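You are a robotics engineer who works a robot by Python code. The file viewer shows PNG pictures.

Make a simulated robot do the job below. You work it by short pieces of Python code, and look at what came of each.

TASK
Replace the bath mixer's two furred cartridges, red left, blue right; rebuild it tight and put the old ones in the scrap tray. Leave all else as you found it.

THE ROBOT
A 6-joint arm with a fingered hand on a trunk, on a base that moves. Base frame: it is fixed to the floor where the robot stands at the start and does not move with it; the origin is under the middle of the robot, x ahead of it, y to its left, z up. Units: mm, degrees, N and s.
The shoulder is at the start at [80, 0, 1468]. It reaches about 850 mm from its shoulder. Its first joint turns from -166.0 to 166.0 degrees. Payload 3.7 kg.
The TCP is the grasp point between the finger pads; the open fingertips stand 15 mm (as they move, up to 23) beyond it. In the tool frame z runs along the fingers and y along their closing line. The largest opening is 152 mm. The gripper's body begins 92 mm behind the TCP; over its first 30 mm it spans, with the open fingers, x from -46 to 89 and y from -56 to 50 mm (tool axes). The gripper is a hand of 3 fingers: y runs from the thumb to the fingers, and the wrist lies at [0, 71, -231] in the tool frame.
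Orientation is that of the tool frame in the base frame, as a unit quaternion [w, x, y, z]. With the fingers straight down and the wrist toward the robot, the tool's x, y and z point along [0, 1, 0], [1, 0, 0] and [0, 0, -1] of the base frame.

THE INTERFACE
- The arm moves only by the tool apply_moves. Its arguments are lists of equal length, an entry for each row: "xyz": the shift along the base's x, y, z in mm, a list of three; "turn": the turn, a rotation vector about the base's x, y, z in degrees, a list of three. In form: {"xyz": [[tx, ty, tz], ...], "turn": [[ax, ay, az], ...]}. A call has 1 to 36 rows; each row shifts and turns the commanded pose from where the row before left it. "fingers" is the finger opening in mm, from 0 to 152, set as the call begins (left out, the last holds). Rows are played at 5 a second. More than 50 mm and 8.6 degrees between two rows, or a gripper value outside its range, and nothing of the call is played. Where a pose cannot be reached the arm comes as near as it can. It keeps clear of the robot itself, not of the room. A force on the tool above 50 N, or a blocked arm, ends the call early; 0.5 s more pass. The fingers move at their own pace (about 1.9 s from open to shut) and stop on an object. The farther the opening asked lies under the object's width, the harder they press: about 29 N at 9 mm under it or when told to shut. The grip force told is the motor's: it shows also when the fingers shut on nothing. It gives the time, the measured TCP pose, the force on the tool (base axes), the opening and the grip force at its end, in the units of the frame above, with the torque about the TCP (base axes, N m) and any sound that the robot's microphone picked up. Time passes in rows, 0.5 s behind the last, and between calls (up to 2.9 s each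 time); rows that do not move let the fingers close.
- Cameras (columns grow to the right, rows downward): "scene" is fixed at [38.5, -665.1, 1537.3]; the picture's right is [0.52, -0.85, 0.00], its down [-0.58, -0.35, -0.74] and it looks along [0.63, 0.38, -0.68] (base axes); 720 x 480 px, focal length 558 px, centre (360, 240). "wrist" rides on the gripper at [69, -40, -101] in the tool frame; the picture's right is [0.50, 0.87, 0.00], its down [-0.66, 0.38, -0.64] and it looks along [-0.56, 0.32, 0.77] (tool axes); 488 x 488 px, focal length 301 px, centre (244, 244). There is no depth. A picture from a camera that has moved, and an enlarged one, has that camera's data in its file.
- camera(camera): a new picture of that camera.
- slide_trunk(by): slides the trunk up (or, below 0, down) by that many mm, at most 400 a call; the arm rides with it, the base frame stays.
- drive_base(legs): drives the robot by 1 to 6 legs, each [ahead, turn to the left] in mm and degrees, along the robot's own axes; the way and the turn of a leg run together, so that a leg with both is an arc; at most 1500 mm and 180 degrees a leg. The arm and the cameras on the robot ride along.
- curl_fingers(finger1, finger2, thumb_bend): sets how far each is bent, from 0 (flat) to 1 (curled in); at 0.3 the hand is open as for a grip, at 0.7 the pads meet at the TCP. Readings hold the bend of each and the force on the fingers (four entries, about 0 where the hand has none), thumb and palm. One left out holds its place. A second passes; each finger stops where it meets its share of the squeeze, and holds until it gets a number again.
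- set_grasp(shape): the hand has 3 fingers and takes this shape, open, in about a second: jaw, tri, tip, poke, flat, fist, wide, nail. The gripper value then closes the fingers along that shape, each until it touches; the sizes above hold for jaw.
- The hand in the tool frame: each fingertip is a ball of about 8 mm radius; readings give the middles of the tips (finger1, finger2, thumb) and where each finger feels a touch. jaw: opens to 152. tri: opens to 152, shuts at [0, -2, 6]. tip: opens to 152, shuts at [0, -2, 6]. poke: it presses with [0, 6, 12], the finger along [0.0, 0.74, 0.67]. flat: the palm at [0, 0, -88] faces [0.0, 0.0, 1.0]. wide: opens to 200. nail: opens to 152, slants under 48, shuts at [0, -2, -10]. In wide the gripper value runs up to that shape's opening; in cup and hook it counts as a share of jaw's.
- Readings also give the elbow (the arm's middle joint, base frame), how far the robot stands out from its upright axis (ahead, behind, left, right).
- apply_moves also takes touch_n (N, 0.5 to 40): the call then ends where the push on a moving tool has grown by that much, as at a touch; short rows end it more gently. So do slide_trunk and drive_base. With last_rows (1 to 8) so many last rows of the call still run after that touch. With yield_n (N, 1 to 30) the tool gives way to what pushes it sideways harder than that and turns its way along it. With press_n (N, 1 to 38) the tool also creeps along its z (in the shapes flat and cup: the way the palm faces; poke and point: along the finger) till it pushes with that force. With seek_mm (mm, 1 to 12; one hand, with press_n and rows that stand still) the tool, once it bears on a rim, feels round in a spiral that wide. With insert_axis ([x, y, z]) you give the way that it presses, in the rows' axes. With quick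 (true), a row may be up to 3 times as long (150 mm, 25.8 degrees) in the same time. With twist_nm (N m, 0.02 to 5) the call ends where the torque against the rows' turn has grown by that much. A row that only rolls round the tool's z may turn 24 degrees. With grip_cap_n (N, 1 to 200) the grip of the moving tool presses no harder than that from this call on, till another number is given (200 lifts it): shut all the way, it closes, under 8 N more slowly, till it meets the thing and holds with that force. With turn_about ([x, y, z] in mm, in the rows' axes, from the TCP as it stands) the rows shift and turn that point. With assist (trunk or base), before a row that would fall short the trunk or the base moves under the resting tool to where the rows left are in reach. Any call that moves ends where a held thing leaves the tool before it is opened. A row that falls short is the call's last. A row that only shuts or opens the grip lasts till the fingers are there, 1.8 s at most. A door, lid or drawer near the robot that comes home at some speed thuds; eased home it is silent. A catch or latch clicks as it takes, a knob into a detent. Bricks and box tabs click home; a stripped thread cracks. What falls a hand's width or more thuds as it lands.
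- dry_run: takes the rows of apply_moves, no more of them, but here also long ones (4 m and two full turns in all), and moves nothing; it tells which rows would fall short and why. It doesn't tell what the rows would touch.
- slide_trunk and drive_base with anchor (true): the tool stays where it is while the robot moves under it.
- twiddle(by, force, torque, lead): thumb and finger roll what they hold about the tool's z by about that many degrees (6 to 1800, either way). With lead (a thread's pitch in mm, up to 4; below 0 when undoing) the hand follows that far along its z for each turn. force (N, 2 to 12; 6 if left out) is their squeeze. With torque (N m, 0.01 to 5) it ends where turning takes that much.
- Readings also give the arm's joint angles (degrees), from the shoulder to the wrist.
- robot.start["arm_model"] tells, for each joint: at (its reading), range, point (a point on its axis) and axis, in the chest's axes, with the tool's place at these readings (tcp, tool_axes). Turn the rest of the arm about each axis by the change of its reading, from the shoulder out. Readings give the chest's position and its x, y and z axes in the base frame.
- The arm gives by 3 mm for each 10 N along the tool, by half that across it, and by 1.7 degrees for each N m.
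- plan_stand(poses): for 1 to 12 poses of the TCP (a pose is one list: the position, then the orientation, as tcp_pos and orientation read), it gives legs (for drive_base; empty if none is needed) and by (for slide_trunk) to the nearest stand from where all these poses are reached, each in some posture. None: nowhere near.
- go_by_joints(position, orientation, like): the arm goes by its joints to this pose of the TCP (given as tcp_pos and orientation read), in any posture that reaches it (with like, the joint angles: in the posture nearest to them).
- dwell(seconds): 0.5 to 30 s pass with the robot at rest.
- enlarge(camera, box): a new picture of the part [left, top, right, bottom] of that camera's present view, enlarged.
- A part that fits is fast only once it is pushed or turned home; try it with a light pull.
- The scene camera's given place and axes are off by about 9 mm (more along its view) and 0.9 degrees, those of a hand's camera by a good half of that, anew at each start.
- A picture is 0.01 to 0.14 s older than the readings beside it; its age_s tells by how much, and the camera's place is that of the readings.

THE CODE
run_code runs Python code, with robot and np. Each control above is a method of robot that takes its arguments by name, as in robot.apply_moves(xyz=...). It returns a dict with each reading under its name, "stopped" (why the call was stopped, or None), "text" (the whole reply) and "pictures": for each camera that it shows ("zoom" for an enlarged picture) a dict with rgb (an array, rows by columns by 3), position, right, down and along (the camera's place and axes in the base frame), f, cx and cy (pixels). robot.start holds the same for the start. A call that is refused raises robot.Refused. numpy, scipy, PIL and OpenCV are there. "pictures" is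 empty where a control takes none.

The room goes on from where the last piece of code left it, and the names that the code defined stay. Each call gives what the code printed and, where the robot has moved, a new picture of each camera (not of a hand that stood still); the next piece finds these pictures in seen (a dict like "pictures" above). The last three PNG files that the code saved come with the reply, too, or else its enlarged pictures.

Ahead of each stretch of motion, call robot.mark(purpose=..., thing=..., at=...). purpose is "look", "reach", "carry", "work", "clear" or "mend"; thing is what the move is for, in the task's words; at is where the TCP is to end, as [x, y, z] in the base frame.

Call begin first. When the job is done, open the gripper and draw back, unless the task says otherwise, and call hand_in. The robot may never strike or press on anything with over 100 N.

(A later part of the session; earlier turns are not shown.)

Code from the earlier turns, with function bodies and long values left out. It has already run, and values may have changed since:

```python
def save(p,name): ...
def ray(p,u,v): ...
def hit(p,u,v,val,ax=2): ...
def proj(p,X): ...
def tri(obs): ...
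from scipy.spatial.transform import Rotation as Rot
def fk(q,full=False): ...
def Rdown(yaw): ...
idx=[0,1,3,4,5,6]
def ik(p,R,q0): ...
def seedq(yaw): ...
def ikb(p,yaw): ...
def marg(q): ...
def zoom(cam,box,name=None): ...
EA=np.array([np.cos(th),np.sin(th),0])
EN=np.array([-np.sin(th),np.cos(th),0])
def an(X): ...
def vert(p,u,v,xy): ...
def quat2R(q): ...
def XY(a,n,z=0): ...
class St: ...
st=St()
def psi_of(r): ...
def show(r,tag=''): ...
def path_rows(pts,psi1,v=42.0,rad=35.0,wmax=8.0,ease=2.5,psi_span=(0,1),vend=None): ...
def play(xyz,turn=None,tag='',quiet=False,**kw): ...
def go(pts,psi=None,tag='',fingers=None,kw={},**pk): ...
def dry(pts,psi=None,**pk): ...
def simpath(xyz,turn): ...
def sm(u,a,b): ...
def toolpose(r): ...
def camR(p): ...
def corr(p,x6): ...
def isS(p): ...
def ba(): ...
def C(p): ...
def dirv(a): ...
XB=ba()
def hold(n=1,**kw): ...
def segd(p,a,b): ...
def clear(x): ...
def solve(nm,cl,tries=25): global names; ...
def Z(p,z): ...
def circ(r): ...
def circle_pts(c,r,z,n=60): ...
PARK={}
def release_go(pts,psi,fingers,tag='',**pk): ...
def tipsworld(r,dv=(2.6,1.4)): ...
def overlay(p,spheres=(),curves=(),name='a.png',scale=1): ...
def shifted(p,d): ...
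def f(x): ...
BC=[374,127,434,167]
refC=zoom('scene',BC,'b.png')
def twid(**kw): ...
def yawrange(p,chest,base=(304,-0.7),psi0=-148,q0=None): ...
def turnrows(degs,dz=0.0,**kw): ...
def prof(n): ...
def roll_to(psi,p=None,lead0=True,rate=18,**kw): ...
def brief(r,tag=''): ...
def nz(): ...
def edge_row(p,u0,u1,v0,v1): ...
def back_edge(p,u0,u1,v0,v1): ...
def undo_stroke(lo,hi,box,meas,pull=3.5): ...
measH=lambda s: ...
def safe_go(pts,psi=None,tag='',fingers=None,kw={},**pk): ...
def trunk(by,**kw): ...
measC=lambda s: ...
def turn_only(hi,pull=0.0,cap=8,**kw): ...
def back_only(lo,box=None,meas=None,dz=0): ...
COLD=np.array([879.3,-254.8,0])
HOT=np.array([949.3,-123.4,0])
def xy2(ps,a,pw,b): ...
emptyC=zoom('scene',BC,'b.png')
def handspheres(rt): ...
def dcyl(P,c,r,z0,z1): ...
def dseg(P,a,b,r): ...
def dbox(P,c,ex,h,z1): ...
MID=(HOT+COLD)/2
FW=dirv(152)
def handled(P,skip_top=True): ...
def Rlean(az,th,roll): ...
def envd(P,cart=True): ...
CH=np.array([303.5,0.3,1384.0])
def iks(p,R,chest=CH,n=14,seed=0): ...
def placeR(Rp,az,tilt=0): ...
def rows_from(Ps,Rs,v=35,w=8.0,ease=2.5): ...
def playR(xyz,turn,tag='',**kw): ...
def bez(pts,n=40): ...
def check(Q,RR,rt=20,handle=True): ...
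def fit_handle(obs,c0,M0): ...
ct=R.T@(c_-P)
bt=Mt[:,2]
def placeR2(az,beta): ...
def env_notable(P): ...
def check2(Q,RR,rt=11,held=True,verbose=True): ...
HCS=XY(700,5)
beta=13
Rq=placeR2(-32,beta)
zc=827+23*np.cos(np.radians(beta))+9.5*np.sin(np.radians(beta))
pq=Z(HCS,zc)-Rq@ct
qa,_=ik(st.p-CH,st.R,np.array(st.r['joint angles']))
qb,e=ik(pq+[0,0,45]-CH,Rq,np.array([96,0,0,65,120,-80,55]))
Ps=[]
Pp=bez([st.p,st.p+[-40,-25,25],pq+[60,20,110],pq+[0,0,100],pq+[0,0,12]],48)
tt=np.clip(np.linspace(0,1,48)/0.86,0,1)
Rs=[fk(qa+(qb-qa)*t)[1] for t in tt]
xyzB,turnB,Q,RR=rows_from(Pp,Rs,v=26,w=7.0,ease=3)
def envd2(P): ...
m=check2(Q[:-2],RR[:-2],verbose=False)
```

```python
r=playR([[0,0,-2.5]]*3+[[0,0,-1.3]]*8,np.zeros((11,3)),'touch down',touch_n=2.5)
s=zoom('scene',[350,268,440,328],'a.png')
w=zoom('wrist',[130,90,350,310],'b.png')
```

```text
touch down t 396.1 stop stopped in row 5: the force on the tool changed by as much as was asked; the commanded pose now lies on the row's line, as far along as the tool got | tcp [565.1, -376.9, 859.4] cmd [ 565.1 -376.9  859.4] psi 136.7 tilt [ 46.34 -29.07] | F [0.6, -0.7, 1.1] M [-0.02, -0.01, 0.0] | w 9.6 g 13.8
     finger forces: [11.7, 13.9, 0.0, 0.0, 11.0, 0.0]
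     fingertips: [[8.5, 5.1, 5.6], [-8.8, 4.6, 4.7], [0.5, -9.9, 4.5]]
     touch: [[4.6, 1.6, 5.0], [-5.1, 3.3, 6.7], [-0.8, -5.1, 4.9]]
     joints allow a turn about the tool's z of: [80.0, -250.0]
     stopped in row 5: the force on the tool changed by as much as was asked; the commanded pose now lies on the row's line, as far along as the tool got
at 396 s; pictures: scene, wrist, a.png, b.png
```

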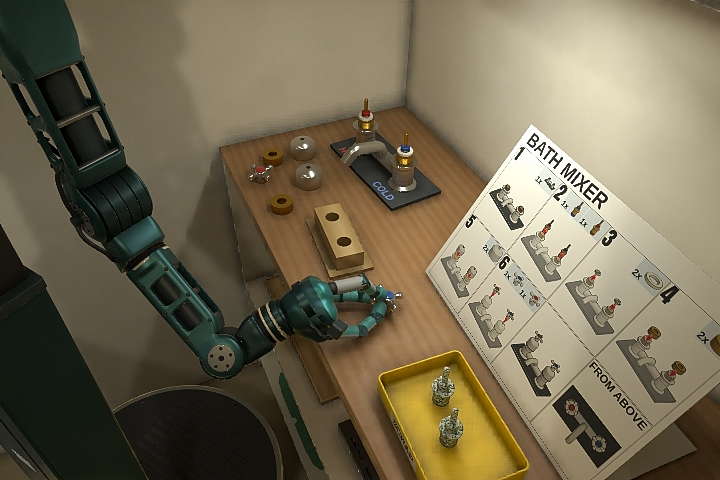

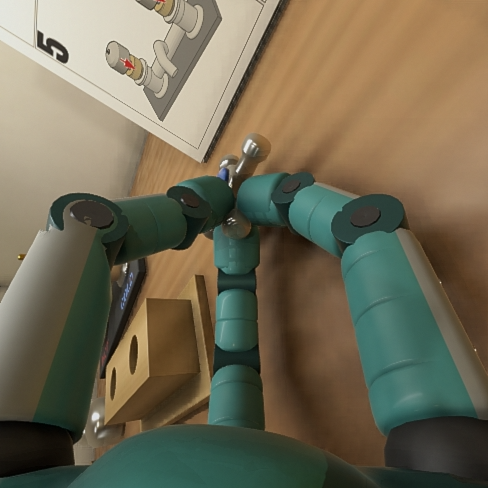

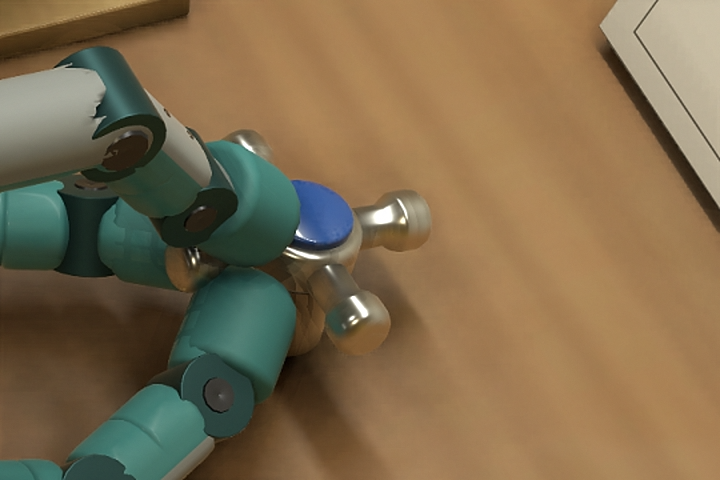

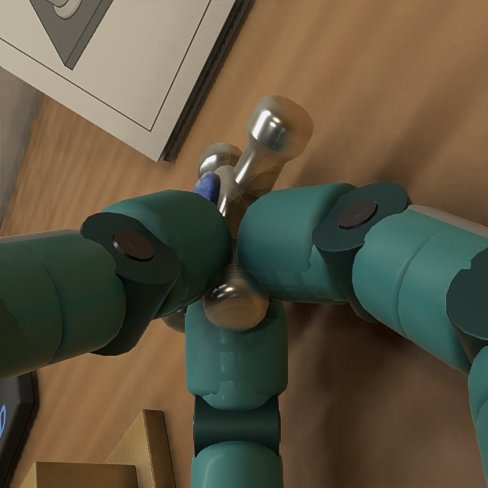

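```python
robot.mark(purpose='clear',thing='cold tap handle',at=(st.p-st.R[:,2]*45).round(1).tolist())
r=playR(np.zeros((1,3)),np.zeros((1,3)),'release',fingers=28)
s=zoom('scene',[350,268,440,328],'a.png')
w=zoom('wrist',[130,90,350,310],'b.png')
```

```text
release t 397.3 stop None | tcp [565.2, -377.0, 859.3] cmd [ 565.1 -376.9  859.4] psi 136.7 tilt [ 46.34 -29.07] | F [-0.6, -0.5, 0.7] M [-0.01, 0.01, 0.0] | w 27.5 g 0.0
     mean force: [0.03, -0.08, 0.22]
     finger forces: [0.0, 0.0, 0.0, 0.0, 0.0, 0.0]
     fingertips: [[17.9, 10.9, 5.0], [-17.9, 10.4, 6.2], [-0.1, -22.2, 6.1]]
     joints allow a turn about the tool's z of: [80.0, -250.0]
at 397 s; pictures: scene, wrist, a.png, b.png
```

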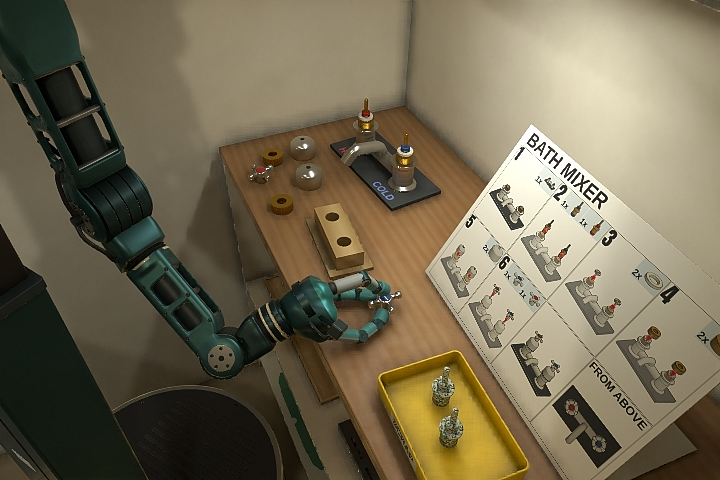

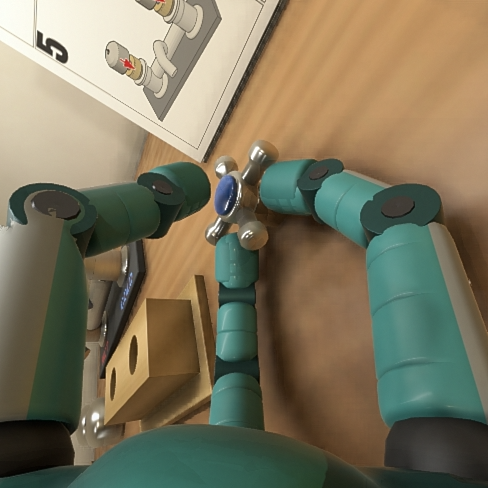

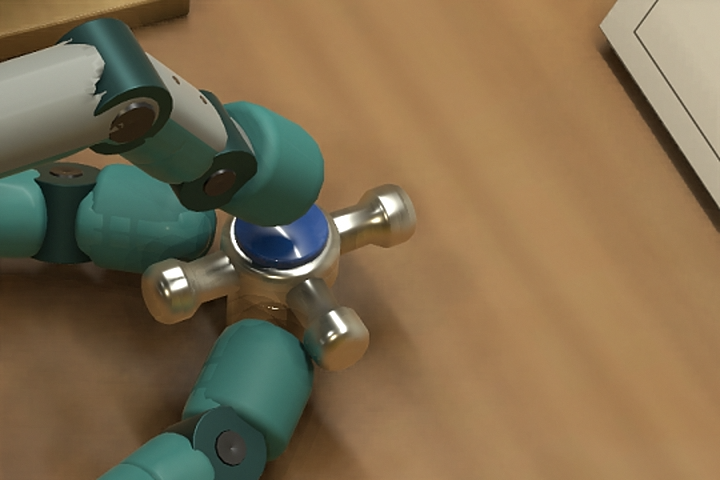

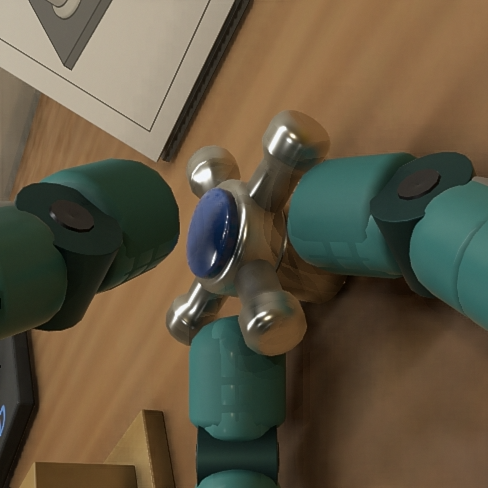

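```python
print(PARK['nC'],PARK['nH'])
sN=zoom('scene',[245,140,335,220])
cN=hit(C(sN),*((np.array([281.5,200.0])-[245,140])*6),847.5);print(cN)
NC=Z(PARK['nC']['c'],0)
Rn=Rdown(-152);pn=Z(NC,892)
qa,_=ik(st.p-CH,st.R,np.array(st.r['joint angles']));qb,e=ik(pn-CH,Rn,np.array([26,-3,0,115,32,-90,133]));print(qa,qb,e)
back=-st.R[:,2]
A=[st.p+back*d for d in (0,10,20,30)]
Pp=bez([st.p+back*34,st.p+back*60+[0,0,5],st.p+[-20,60,110],pn+[-40,-60,70],pn+[0,0,40],pn],48)
tt=np.clip((np.linspace(0,1,48)-0.1)/0.8,0,1)
Rs=[st.R]*4+[fk(qa+(qb-qa)*t)[1] for t in tt];Rs[4]=st.R;Rs[-1]=Rn
xyzB,turnB,Q,RR=rows_from(A+list(Pp),Rs,v=34,w=8.2,ease=3.5)
check2(Q,RR,rt=22,held=False)
HCc=st.p+st.R@ct;H=handspheres(22)
print([round(float((dcyl(p+H[:,:3]@R.T,HCc,31,828,860)-H[:,3]).min()),1) for p,R in zip(Q,RR)])
print(len(xyzB),robot.dry_run(xyz=xyzB.round(3).tolist(),turn=turnB.round(3).tolist())['text'])
```

```text
{'tcp': array([697.7, -87.5, 844.7]), 'c': array([698.52, -88.32, 838.37])} {'tcp': array([812.4,  28.3, 845.8]), 'c': array([814.82,  28.99, 839.44])}
[679.61 -62.31 847.5 ]
[ 94.77   3.91   0.    49.13 125.98 -82.31  47.97] [ 25.75  -1.04   0.   116.4   31.23 -89.12 133.22] 1.853125825337643e-12
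[ 565. -377.  859.] env 2.8(4) [ 95.   4.  49. 126. -82.  48.] 0.0
[ 559. -373.  862.] env 4.9(4) [ 96.   3.  51. 125. -83.  49.] 0.0
[ 543. -363.  868.] env 11.0(4) [101.   0.  56. 122. -84.  53.] 0.0
[ 532. -349.  884.] env 27.2(4) [104.  -3.  64. 118. -86.  61.] 0.0
[ 534. -343.  891.] env 34.9(4) [106.   0.  65. 112. -91.  67.] 0.0
[ 537. -335.  898.] env 43.2(4) [106.   2.  67. 107. -96.  72.] 0.0
[ 542. -325.  906.] env 51.8(4) [ 105.    4.   70.  103. -100.   78.] 0.0
[ 548. -314.  914.] env 55.4(13) [ 103.    6.   73.   99. -103.   83.] 0.0
[ 557. -300.  922.] env 54.4(13) [ 100.    6.   78.   96. -106.   88.] 0.0
[ 567. -284.  929.] env 53.5(0) [  97.    7.   83.   93. -108.   93.] 0.0
[ 580. -265.  935.] env 46.8(0) [  92.    6.   89.   90. -109.   98.] 0.0
[ 594. -244.  940.] env 48.5(0) [  86.    6.   95.   86. -110.  103.] 0.0
[ 610. -220.  943.] env 52.3(0) [  79.    5.  101.   81. -110.  108.] 0.0
[ 627. -194.  944.] env 54.3(0) [  71.    4.  107.   75. -109.  113.] 0.0
[ 645. -168.  942.] env 54.3(0) [  62.    3.  113.   67. -108.  119.] 0.0
[ 663. -141.  937.] env 51.8(0) [  51.    2.  117.   58. -105.  124.] 0.0
[ 680. -115.  927.] env 48.6(0) [  39.    2.  119.   46. -101.  129.] 0.0
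[692. -98. 915.] env 49.7(3) [ 30.   0. 120.  35. -95. 133.] 0.0
[698. -89. 899.] env 34.0(26) [ 26.  -1. 118.  31. -91. 134.] 0.0
[699. -88. 892.] env 26.8(0) [ 26.  -1. 116.  31. -89. 133.] 0.0
[-14.0, -9.2, 7.1, 21.2, 22.6, 25.9, 31.7, 39.5, 47.5, 58.5, 73.1, 90.9, 110.9, 134.2, 161.4, 190.1, 218.0, 237.1, 242.9, 241.8]
19 every row is in reach
fingertips at the last pose, as now bent (base frame): [[698.0, -110.0, 886.0], [680.0, -77.0, 886.0], [718.0, -78.0, 886.0]]
at 397 s; pictures: scene, wrist, 457_zoom.png
```

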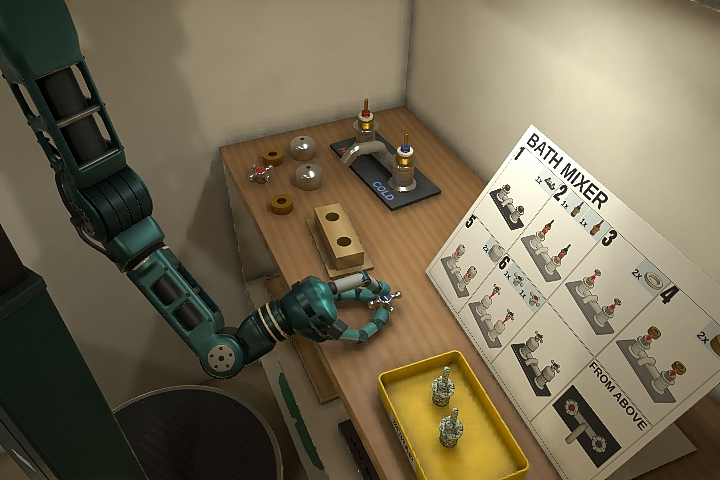

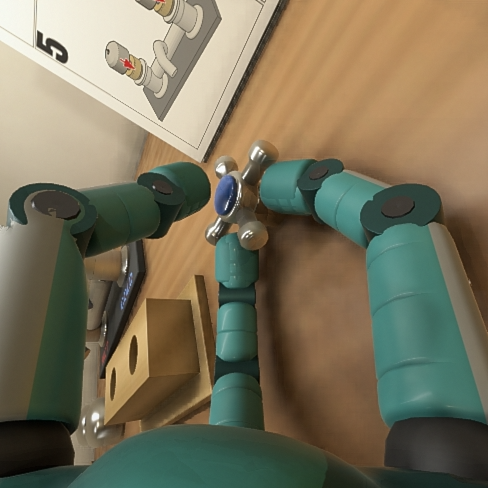

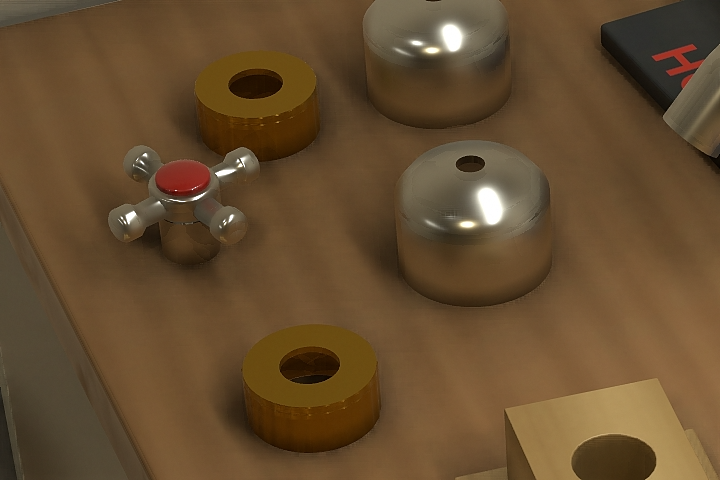

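```python
for nm,uv,z in (('nC',(310,365),847.5),('nH',(255,84),847.5),('sC',(470,163),870),('hH',(182,177),859)): print(nm,hit(C(sN),*uv,z))
robot.mark(purpose='clear',thing='cold tap handle',at=(st.p+back*45).round(1).tolist())
robot.mark(purpose='reach',thing='cold tap nut',at=Z(NC,846).round(1).tolist())
r=playR(xyzB,turnB,'to cold nut');print(r['joint angles'],st.psi,np.degrees(Rot.from_matrix(st.R@Rn.T).as_rotvec()))
sHC=zoom('scene',[350,268,440,328],'a.png')
w=zoom('wrist',[130,60,350,280],'b.png')
```

```text
nC [693.72 -88.64 847.5 ]
nH [810.71  27.26 847.5 ]
sC [788.5  -85.44 870.  ]
hH [740.11   1.38 859.  ]
to cold nut t 401.6 stop None | tcp [698.7, -87.9, 892.1] cmd [698.52 -88.32 892.  ] psi -152.0 tilt [-0.2   0.12] | F [-0.7, 0.7, -0.8] M [0.0, -0.01, 0.02] | w 27.9 g 0.0
     finger forces: [0.0, 0.0, 0.0, 0.0, 0.0, 0.1]
     fingertips: [[19.8, 11.0, 6.0], [-18.5, 10.7, 5.9], [-0.1, -22.2, 6.1]]
     joints allow a turn about the tool's z of: [30.0, -40.0]
[25.7, -1.0, 0.0, 116.3, 31.3, -89.1, 133.3] -152.0 [-0.  0.  0.]
at 402 s; pictures: scene, wrist, a.png, b.png
```

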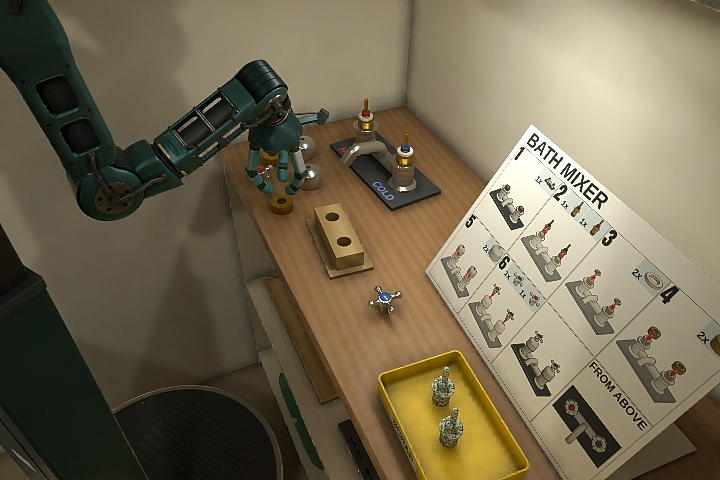

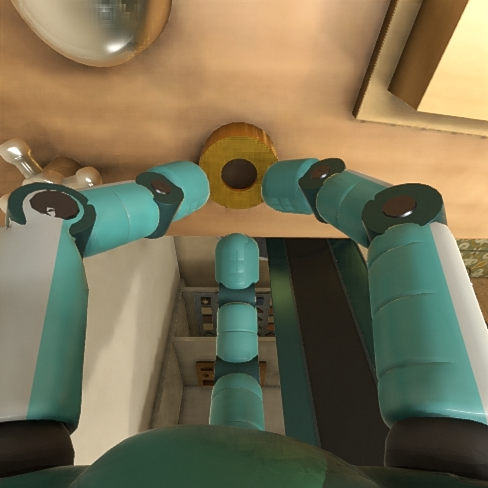

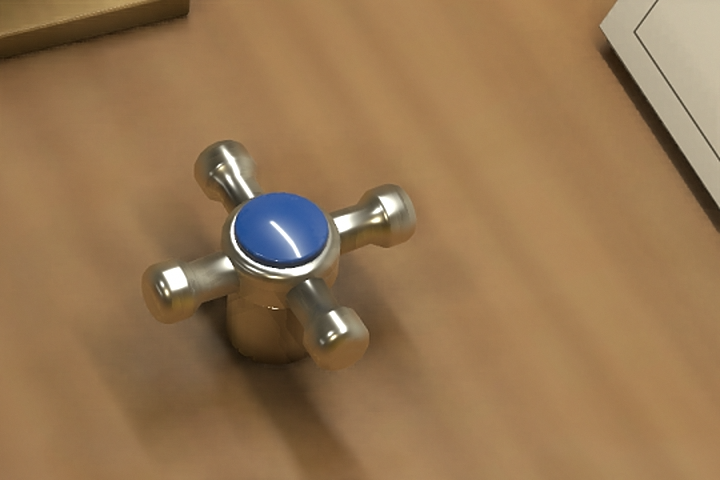

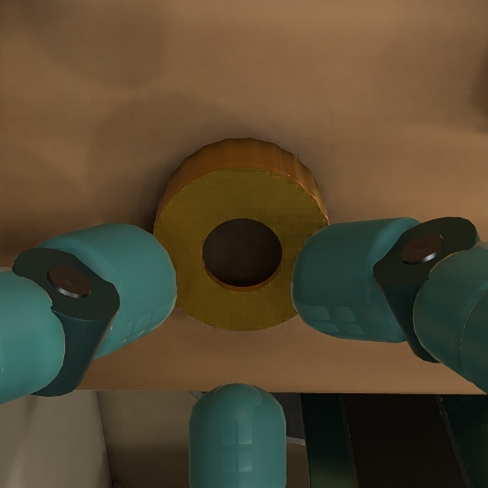

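```python
X,e=tri([(C(sN),310,365),(C(w),242,253)]);print(X,e)
tg=np.array([0.5*(X[0]+NC[0]),0.5*(X[1]+NC[1]),846.5])
d=tg-st.p
r=play([d*a for a in (0.03,0.1,0.2,0.27,0.23,0.12,0.05)],fingers=58,tag='down')
r=hold(1,fingers=0,grip_cap_n=9,tag='grip nut');print(circ(r))
w=zoom('wrist',[150,120,330,300],'b.png')
s=zoom('scene',[245,175,317,223],'a.png')
```

```text
[696.08 -87.13 844.98] [array([1.4, 0.6]), array([-1.1,  1.7])]
down t 403.4 stop None | tcp [698.4, -87.6, 847.8] cmd [697.3  -87.73 846.5 ] psi -152.0 tilt [-0.04  0.16] | F [-0.7, -0.2, -0.1] M [-0.02, -0.01, 0.04] | w 57.8 g 0.0
     finger forces: [0.1, 0.0, 0.0, 0.0, 0.0, 0.0]
     fingertips: [[32.3, 17.6, 5.5], [-32.0, 17.7, 5.8], [-0.1, -36.5, 6.1]]
     joints allow a turn about the tool's z of: [30.0, -50.0]
grip nut t 404.9 stop None | tcp [698.7, -87.5, 847.4] cmd [697.3  -87.73 846.5 ] psi -152.0 tilt [-0.04  0.16] | F [-0.1, 0.2, -0.1] M [-0.03, 0.02, 0.02] | w 39.0 g 9.2
     mean force: [-0.04, -0.03, 0.04]
     finger forces: [7.4, 7.5, 0.1, 0.0, 6.9, 0.0]
     fingertips: [[24.3, 14.6, 6.0], [-24.1, 13.7, 6.7], [-0.4, -26.3, 6.0]]
     touch: [[18.4, 10.7, 6.3], [-19.5, 11.4, 6.1], [0.2, -20.0, 5.8]]
     joints allow a turn about the tool's z of: [30.0, -50.0]
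(array([0.34, 1.16]), np.float64(27.470498178064844), array([697.83, -88.33, 841.16]))
at 405 s; pictures: scene, wrist, b.png, a.png
```

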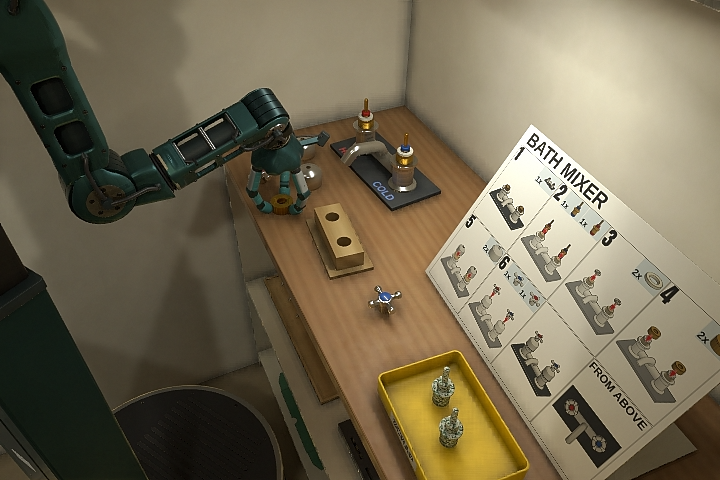

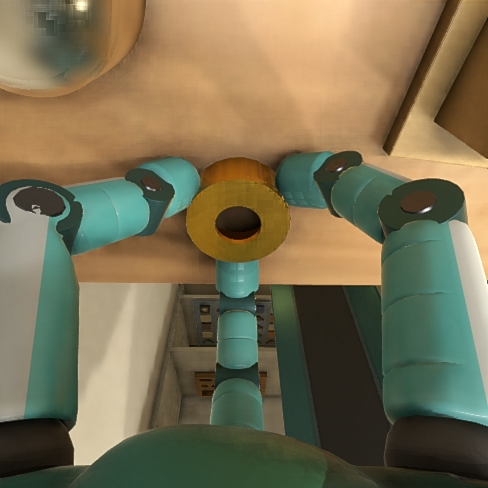

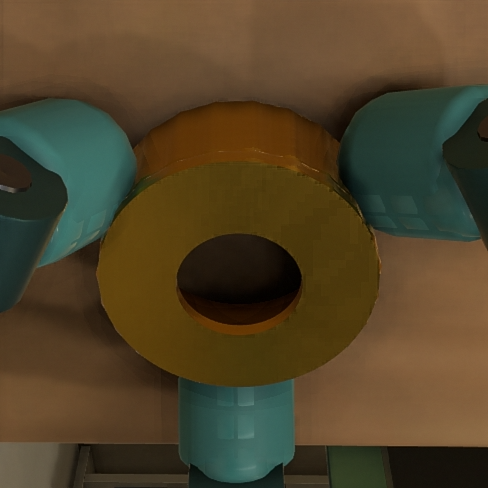

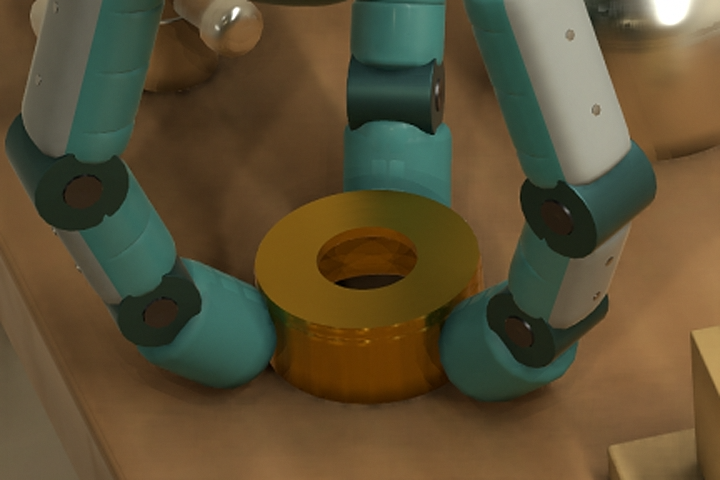

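```python
offN=circ(st.r)[0]*0.9
ps=-110
def tcp_for(c,off,psi): return np.array(c,float)-Rdown(psi)@np.r_[off,0]
tg=tcp_for(Z(COLD+0.6*dirv(-70),0),offN,ps)
robot.mark(purpose='carry',thing='cold tap nut',at=Z(tg,934).round(1).tolist())
r=safe_go([Z(st.p,915),Z(tg*0.8+st.p*0.2,1022),Z(tg,1030)],psi=ps,tag='carry nut',v=32,rad=[35,30],ease=3,psi_span=(0.45,1.0))
w=zoom('wrist',[150,60,330,240],'b.png')
X,e=tri([(C(zoom('scene',BC,'a.png')),390,75),(C(w),243,243)]) if False else (None,None)
```

```text
carry nut t 408.0 stop None | tcp [880.7, -256.4, 1030.3] cmd [ 879.57 -254.28 1030.  ] psi -110.0 tilt [-0.21  0.15] | F [0.5, -0.1, -1.0] M [0.03, -0.03, -0.01] | w 39.0 g 9.0
     finger forces: [7.4, 7.4, 0.0, 0.1, 6.9, 0.1]
     fingertips: [[24.3, 14.6, 6.0], [-24.1, 13.7, 6.7], [-0.4, -26.3, 6.0]]
     touch: [[19.2, 11.7, 6.5], [-19.1, 11.0, 6.2], [0.5, -20.2, 5.6]]
     joints allow a turn about the tool's z of: [90.0, -20.0]
at 408 s; pictures: scene, wrist, b.png
```

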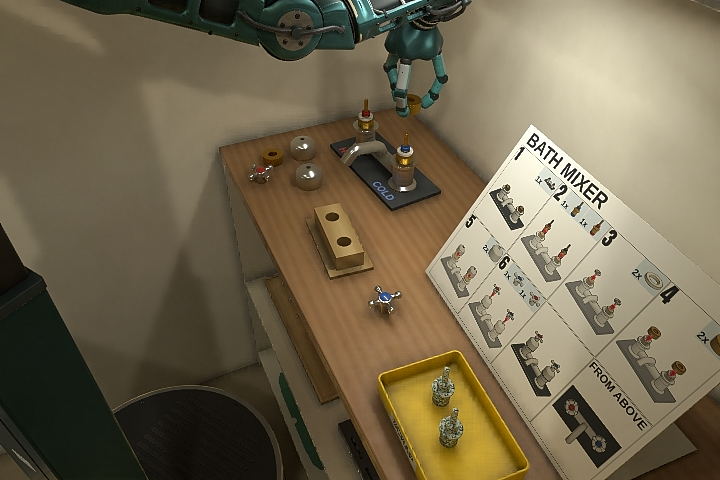

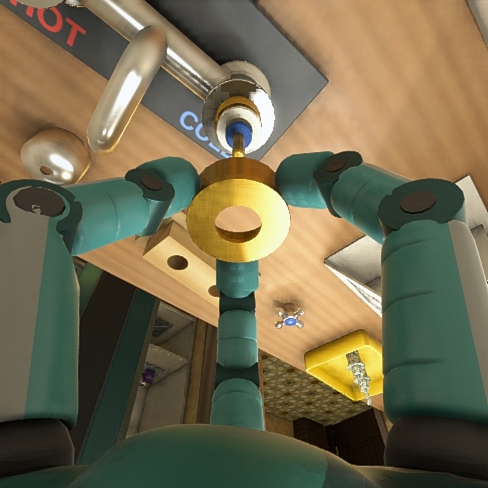

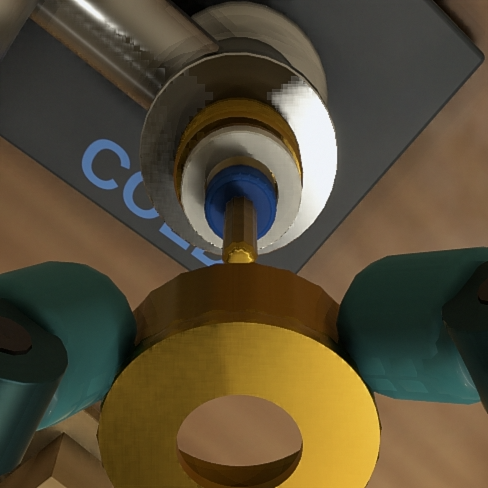

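```python
pre_s=zoom('scene',BC,'c.png')
r=trunk(-82)
s=zoom('scene',BC,'a.png')
w=zoom('wrist',[150,100,330,280],'b.png')
```

```text
trunk t 409.5 stop None | tcp [880.9, -255.9, 950.4] cmd [ 879.57 -254.28  948.  ] psi -110.3 tilt [-0.23  0.04] | F [-1.0, 0.1, -0.9] M [-0.01, -0.03, -0.02] | w 39.0 g 9.0
     finger forces: [7.4, 7.4, 0.1, 0.1, 6.9, 0.0]
     fingertips: [[24.3, 14.6, 6.0], [-24.1, 13.7, 6.7], [-0.4, -26.3, 6.0]]
     touch: [[18.5, 11.8, 6.6], [-19.0, 10.4, 5.6], [0.2, -20.2, 5.8]]
   chest [303.1, 0.6, 1301.5] [34.2, 58.8, 0.0, 44.5, 41.3, -109.3, 88.1]
at 410 s; pictures: scene, wrist, c.png, a.png, b.png
```

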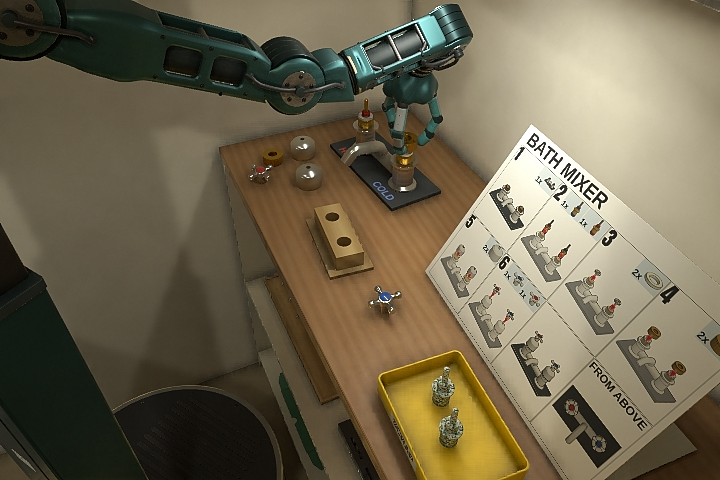

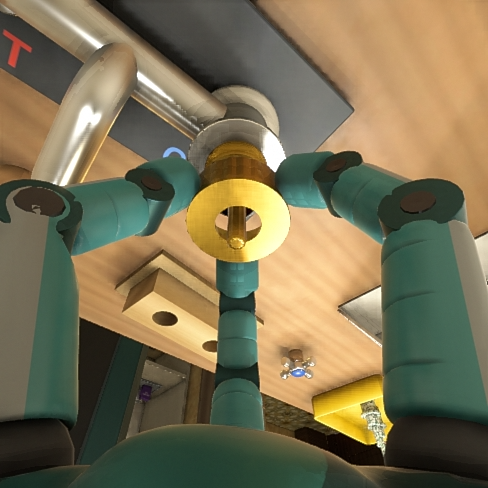

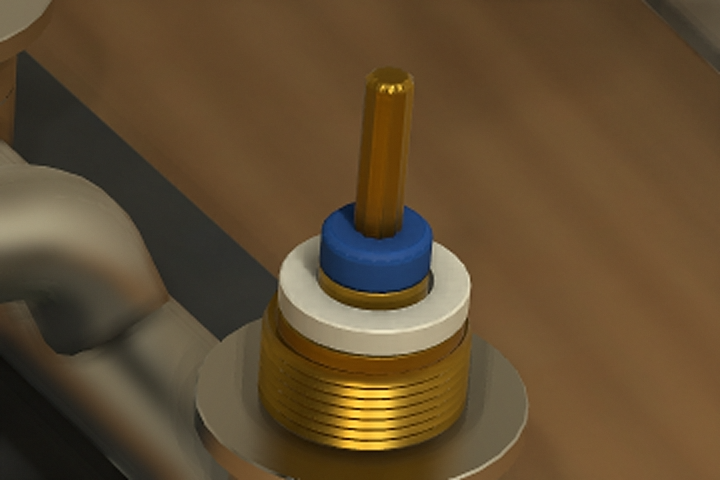

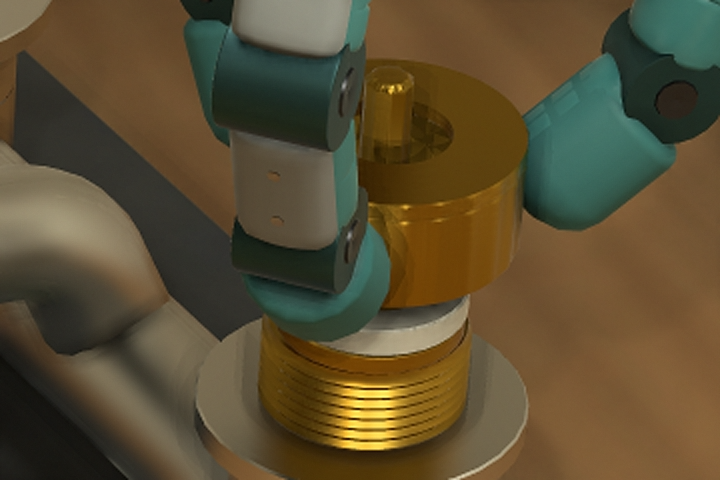

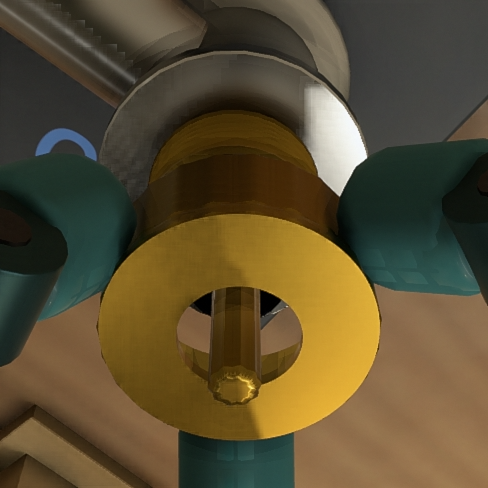

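```python
hole,e=tri([(C(s),395,131),(C(w),240,335)]);print('hole',hole,e)
sp,e=tri([(C(s),391,76),(C(w),234.5,383)]);print('spindle',sp,e)
# stub and nut axes seen by the scene camera alone, at known heights
for nm,p,uv,z in (('stub top',emptyC,(366.5,319),915.7),('old spindle',refC,(382,73),961),('new spindle',s,(391,76),961),('seated nut hole',refC,(373,259),925.5),('washer',pre_s,(375,279),923.6)):
    print(nm,hit(C(p),*uv,z))
overlay(s,[],[circle_pts(hole,21.9,hole[2]),circle_pts(hole,21.9,hole[2]-19.5),circle_pts(hole,9.5,hole[2])],'a.png')
overlay(refC,[],[circle_pts(COLD,21.9,925.5),circle_pts(COLD,21.9,906),circle_pts(COLD,9.5,925.5)],'b.png')
overlay(emptyC,[],[circle_pts(COLD,16.8,915.7),circle_pts(COLD,13.2,915.7),circle_pts(COLD,27,896.4)],'c.png')
```

```text
hole [ 880.56 -255.95  950.58] [array([-4.3, -1.1]), array([ 4.4, -1.1])]
spindle [ 879.49 -255.16  961.03] [array([-3. , -0.8]), array([ 3.3, -0.8])]
stub top [ 878.13 -255.67  915.7 ]
old spindle [ 879.57 -254.04  961.  ]
new spindle [ 879.58 -255.66  961.  ]
seated nut hole [ 880.76 -254.65  925.5 ]
washer [ 878.41 -256.46  923.6 ]
at 410 s; pictures: a.png, b.png, c.png
```

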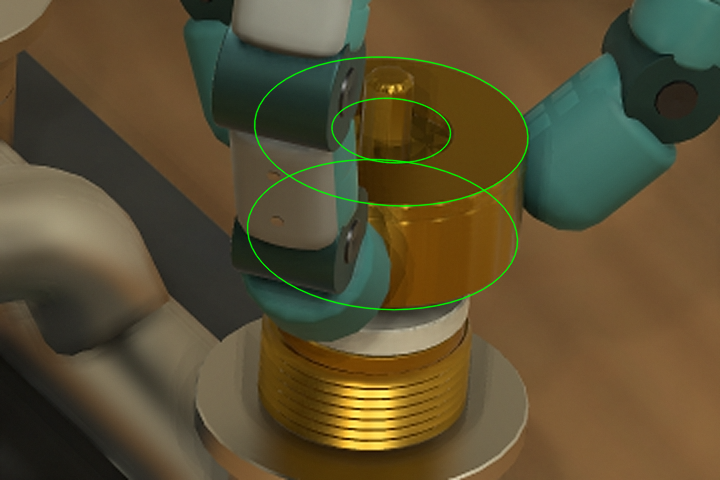

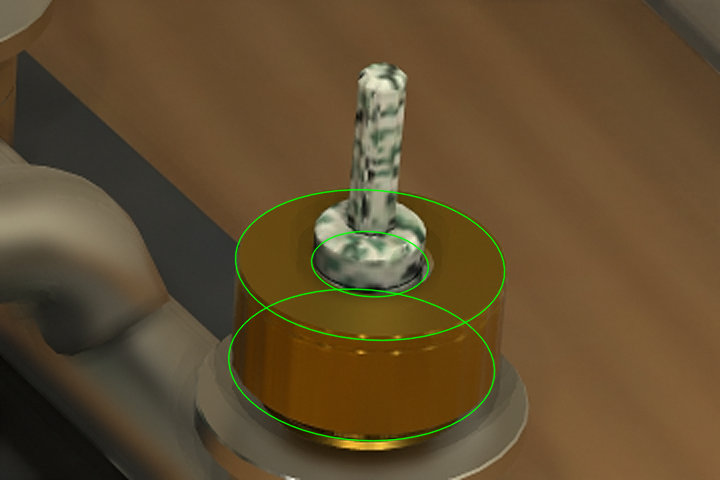

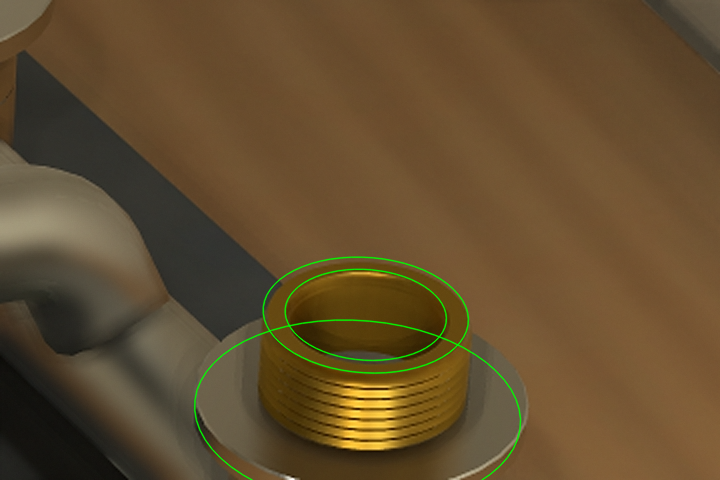

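```python
r=play([[-0.7,0.7,-2],[-0.4,0.4,-2.5],[0,0,-2.5],[0,0,-2.5],[0,0.3,-2],[0,0.4,-1.5]]+[[0,0,-1.2]]*7,tag='lower nut',touch_n=3)
s=zoom('scene',BC,'a.png')
w=zoom('wrist',[150,100,330,280],'b.png')
```

```text
lower nut t 412.2 stop stopped in row 11: the force on the tool changed by as much as was asked; the commanded pose now lies on the row's line, as far along as the tool got | tcp [879.9, -254.2, 933.6] cmd [ 879.9 -254.2  933.6] psi -110.3 tilt [-0.21  0.15] | F [0.2, -0.1, 0.5] M [0.03, -0.03, -0.01] | w 39.0 g 8.9
     finger forces: [8.1, 7.4, 0.0, 0.0, 7.8, 0.0]
     fingertips: [[24.3, 14.6, 6.0], [-24.1, 13.7, 6.7], [0.1, -25.3, 6.2]]
     touch: [[19.4, 11.2, 6.1], [-19.1, 10.9, 6.1], [0.4, -19.5, 6.0]]
     joints allow a turn about the tool's z of: [90.0, -10.0]
     stopped in row 11: the force on the tool changed by as much as was asked; the commanded pose now lies on the row's line, as far along as the tool got
at 412 s; pictures: scene, wrist, a.png, b.png
```

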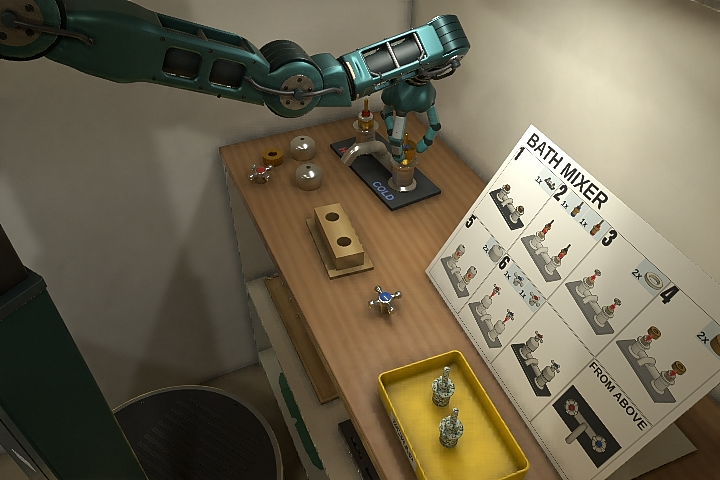

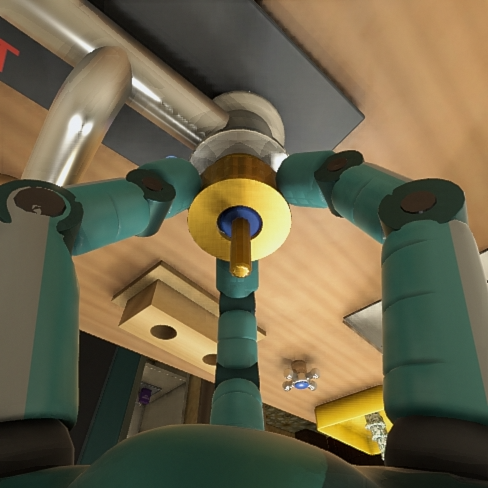

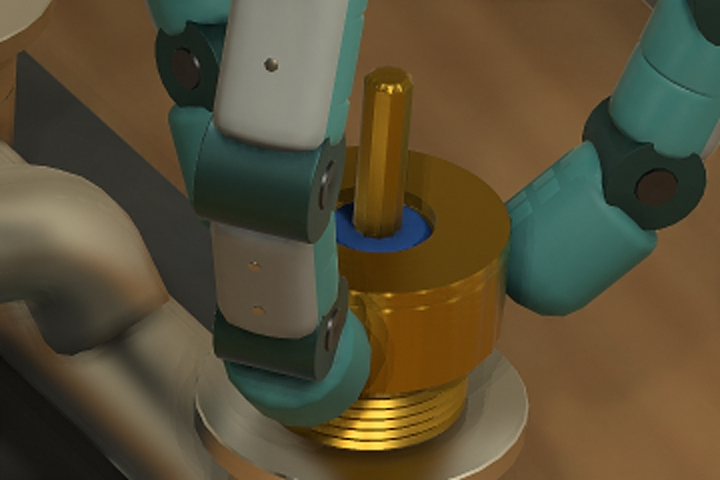

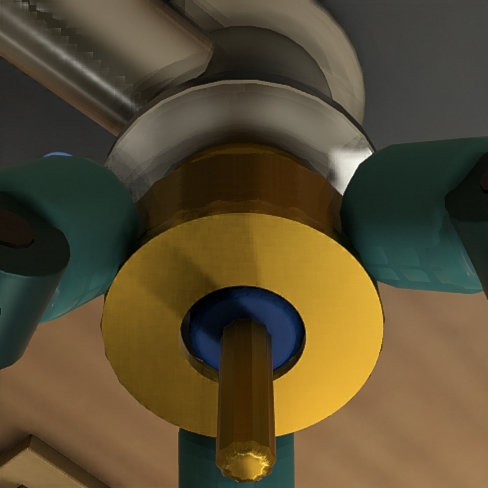

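```python
robot.mark(purpose='work',thing='cold tap nut',at=Z(COLD,922).round(1).tolist())
axis=np.array(st.p[:2])+(Rdown(st.psi)@np.r_[circ(st.r)[0],0])[:2];print(axis)
nut=dict(rise=8.2,z0=923.0,xy=np.array([879.3,-254.8]))
def on_stroke(lo,push=1.5,xy=None,z=None,cap=8,rate=20,tw=0.25,lead0=True):
    d=st.psi-lo;nut['rise']-=d/360*1.9
    p=Z(nut['xy'] if xy is None else xy,(nut['z0']+nut['rise'] if z is None else z)-push)
    r=roll_to(lo,p,fingers=0,grip_cap_n=cap,quiet=True,rate=rate,twist_nm=tw,lead0=lead0);brief(r,'on');return r
def on_back(hi):
    r=roll_to(hi,Z(nut['xy'],nut['z0']+nut['rise']),fingers=53,quiet=True,rate=23)
    if r['stopped'] or 'heard' in r['text']: brief(r,'back')
    return r
r=on_stroke(-196,xy=axis-(Rdown(-196)@np.r_[circ(st.r)[0],0])[:2],z=st.p[2]-0.45,push=2.0,rate=14,lead0=False)
s=zoom('scene',BC,'a.png');print('rise',measC(s))
if not r['stopped']:
    r=on_back(-94)
    r=on_stroke(-196)
    s=zoom('scene',BC,'b.png');print('rise',measC(s),nut)
```

```text
[ 879.57 -256.05]
on t 414.2 tcp [881.7, -255.4, 932.7] psi 163.9 F [-0.7, -0.5, 4.0] Mz -0.01 w 39.5 g 8.5 c [-0.6  1. ] []
rise 7.403182377136033
on t 420.5 tcp [880.4, -254.3, 929.7] psi 164.3 F [0.9, -2.8, 0.9] Mz 0.02 w 39.2 g 8.3 c [1.1 0.3] []
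rise 6.9157770426596255 {'rise': np.float64(7.209264748403796), 'z0': 923.0, 'xy': array([ 879.3, -254.8])}
at 420 s; pictures: scene, wrist, a.png, b.png
```

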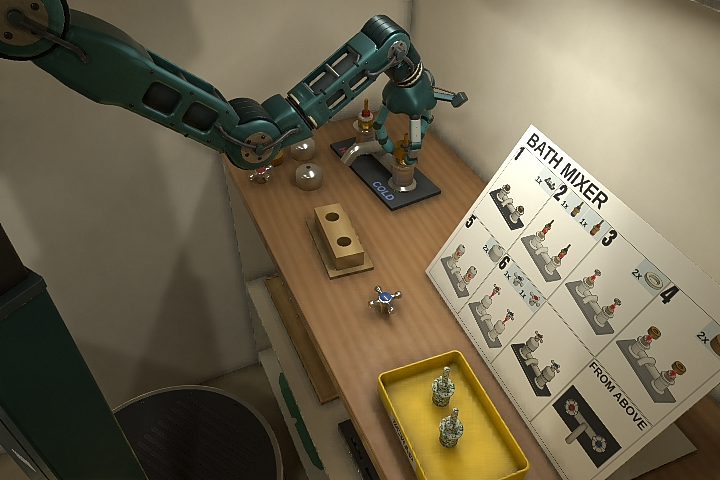

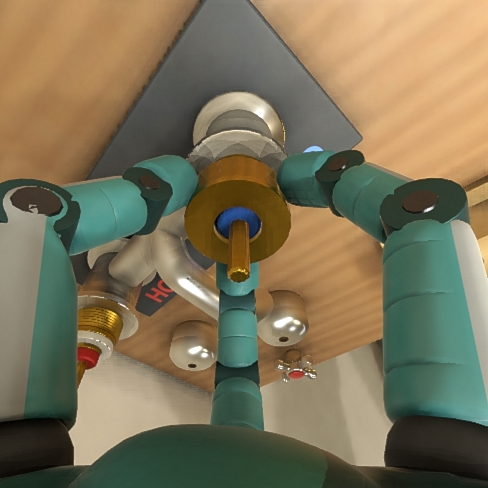

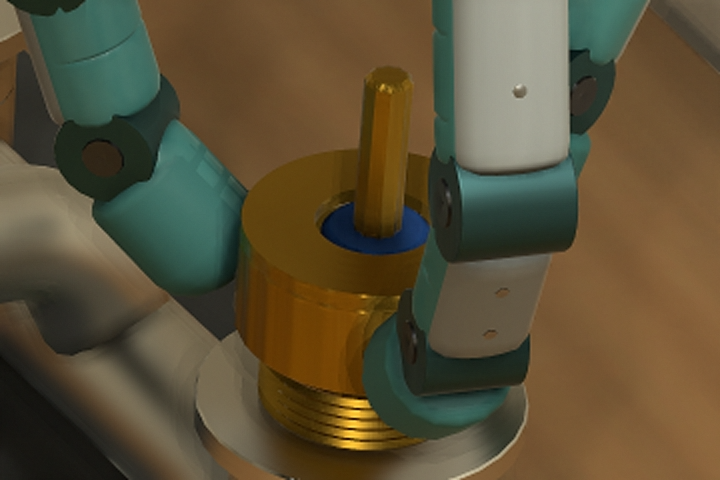

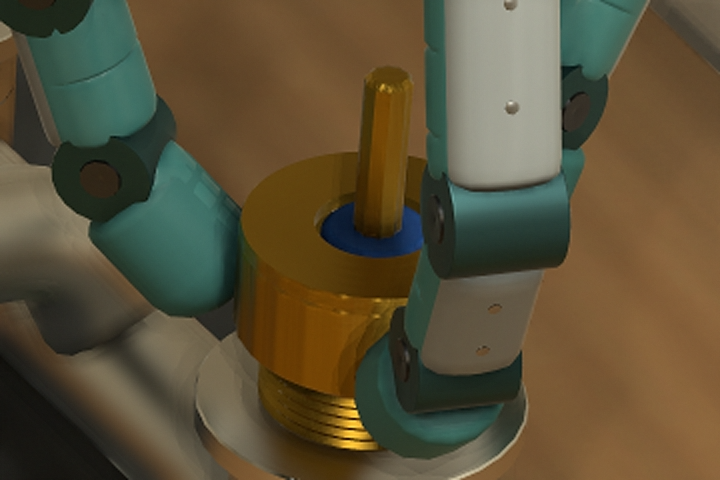

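```python
nut['rise']=6.92; nut['xy']=np.array([879.0,-255.0]); nut['z0']=922.0
for i in range(14):
    r=on_back(-94)
    if r['stopped']: break
    r=on_stroke(-196,push=0.3)
    s=zoom('scene',BC,'a.png');m=measC(s);print('    rise %.2f expected %.2f'%(m,nut['rise']))
    if r['stopped'] or 'heard' in r['text'] or abs(m-nut['rise'])>0.45: break
    nut['rise']=0.5*(m+nut['rise'])
    if nut['rise']<0.72: break
```

```text
on t 426.6 tcp [880.2, -255.1, 926.4] psi 164.2 F [2.6, -0.4, -0.6] Mz 0.04 w 40.1 g 7.9 c [0.9 0.6] []
    rise 6.36 expected 6.38
on t 432.2 tcp [880.9, -254.9, 926.2] psi 164.1 F [3.5, 0.0, -0.6] Mz -0.01 w 39.7 g 8.2 c [1.1 0.7] []
    rise 5.78 expected 5.83
on t 437.8 tcp [879.8, -254.3, 926.1] psi 164.3 F [2.1, -0.5, -0.6] Mz 0.04 w 39.3 g 7.7 c [1.8 0.6] []
    rise 5.22 expected 5.27
on t 443.5 tcp [880.2, -254.2, 924.8] psi 164.3 F [3.7, 1.2, 0.7] Mz 0.04 w 39.1 g 8.3 c [ 1. -0.] []
    rise 4.68 expected 4.71
on t 450.0 tcp [878.8, -254.7, 925.1] psi 164.1 F [2.8, 1.2, 0.5] Mz 0.04 w 39.8 g 7.8 c [ 1.1 -0.2] []
    rise 4.10 expected 4.15
on t 455.6 tcp [879.0, -254.9, 923.9] psi 164.2 F [3.9, 0.8, -1.0] Mz 0.03 w 40.8 g 7.9 c [ 0.3 -0.9] []
    rise 3.55 expected 3.59
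on t 461.5 tcp [879.2, -253.7, 926.1] psi 164.2 F [3.5, -0.6, 0.4] Mz 0.07 w 39.1 g 7.9 c [ 0.8 -0.5] []
    rise 2.99 expected 3.03
on t 467.1 tcp [879.3, -254.6, 923.2] psi 164.4 F [5.3, -2.5, -0.8] Mz 0.02 w 39.9 g 7.8 c [0.4 0.8] []
    rise 2.40 expected 2.47
on t 472.8 tcp [879.8, -253.8, 925.5] psi 164.5 F [4.8, 0.2, -0.3] Mz 0.06 w 37.5 g 7.9 c [1.7 0.9] []
    rise 1.96 expected 1.90
on t 478.4 tcp [879.6, -254.5, 923.8] psi 164.7 F [5.0, -0.7, 0.2] Mz 0.04 w 38.6 g 8.2 c [1.4 0.4] []
    rise 1.42 expected 1.39
on t 484.6 tcp [879.4, -254.8, 921.8] psi 164.3 F [3.8, -1.4, 0.0] Mz 0.04 w 39.9 g 8.0 c [0.9 0.7] []
    rise 0.84 expected 0.87
on t 490.4 tcp [880.1, -254.3, 923.4] psi 164.5 F [3.5, -1.8, 0.8] Mz 0.05 w 37.9 g 7.9 c [1.4 0.1] []
    rise 0.29 expected 0.32
at 490 s; pictures: scene, wrist, a.png
```

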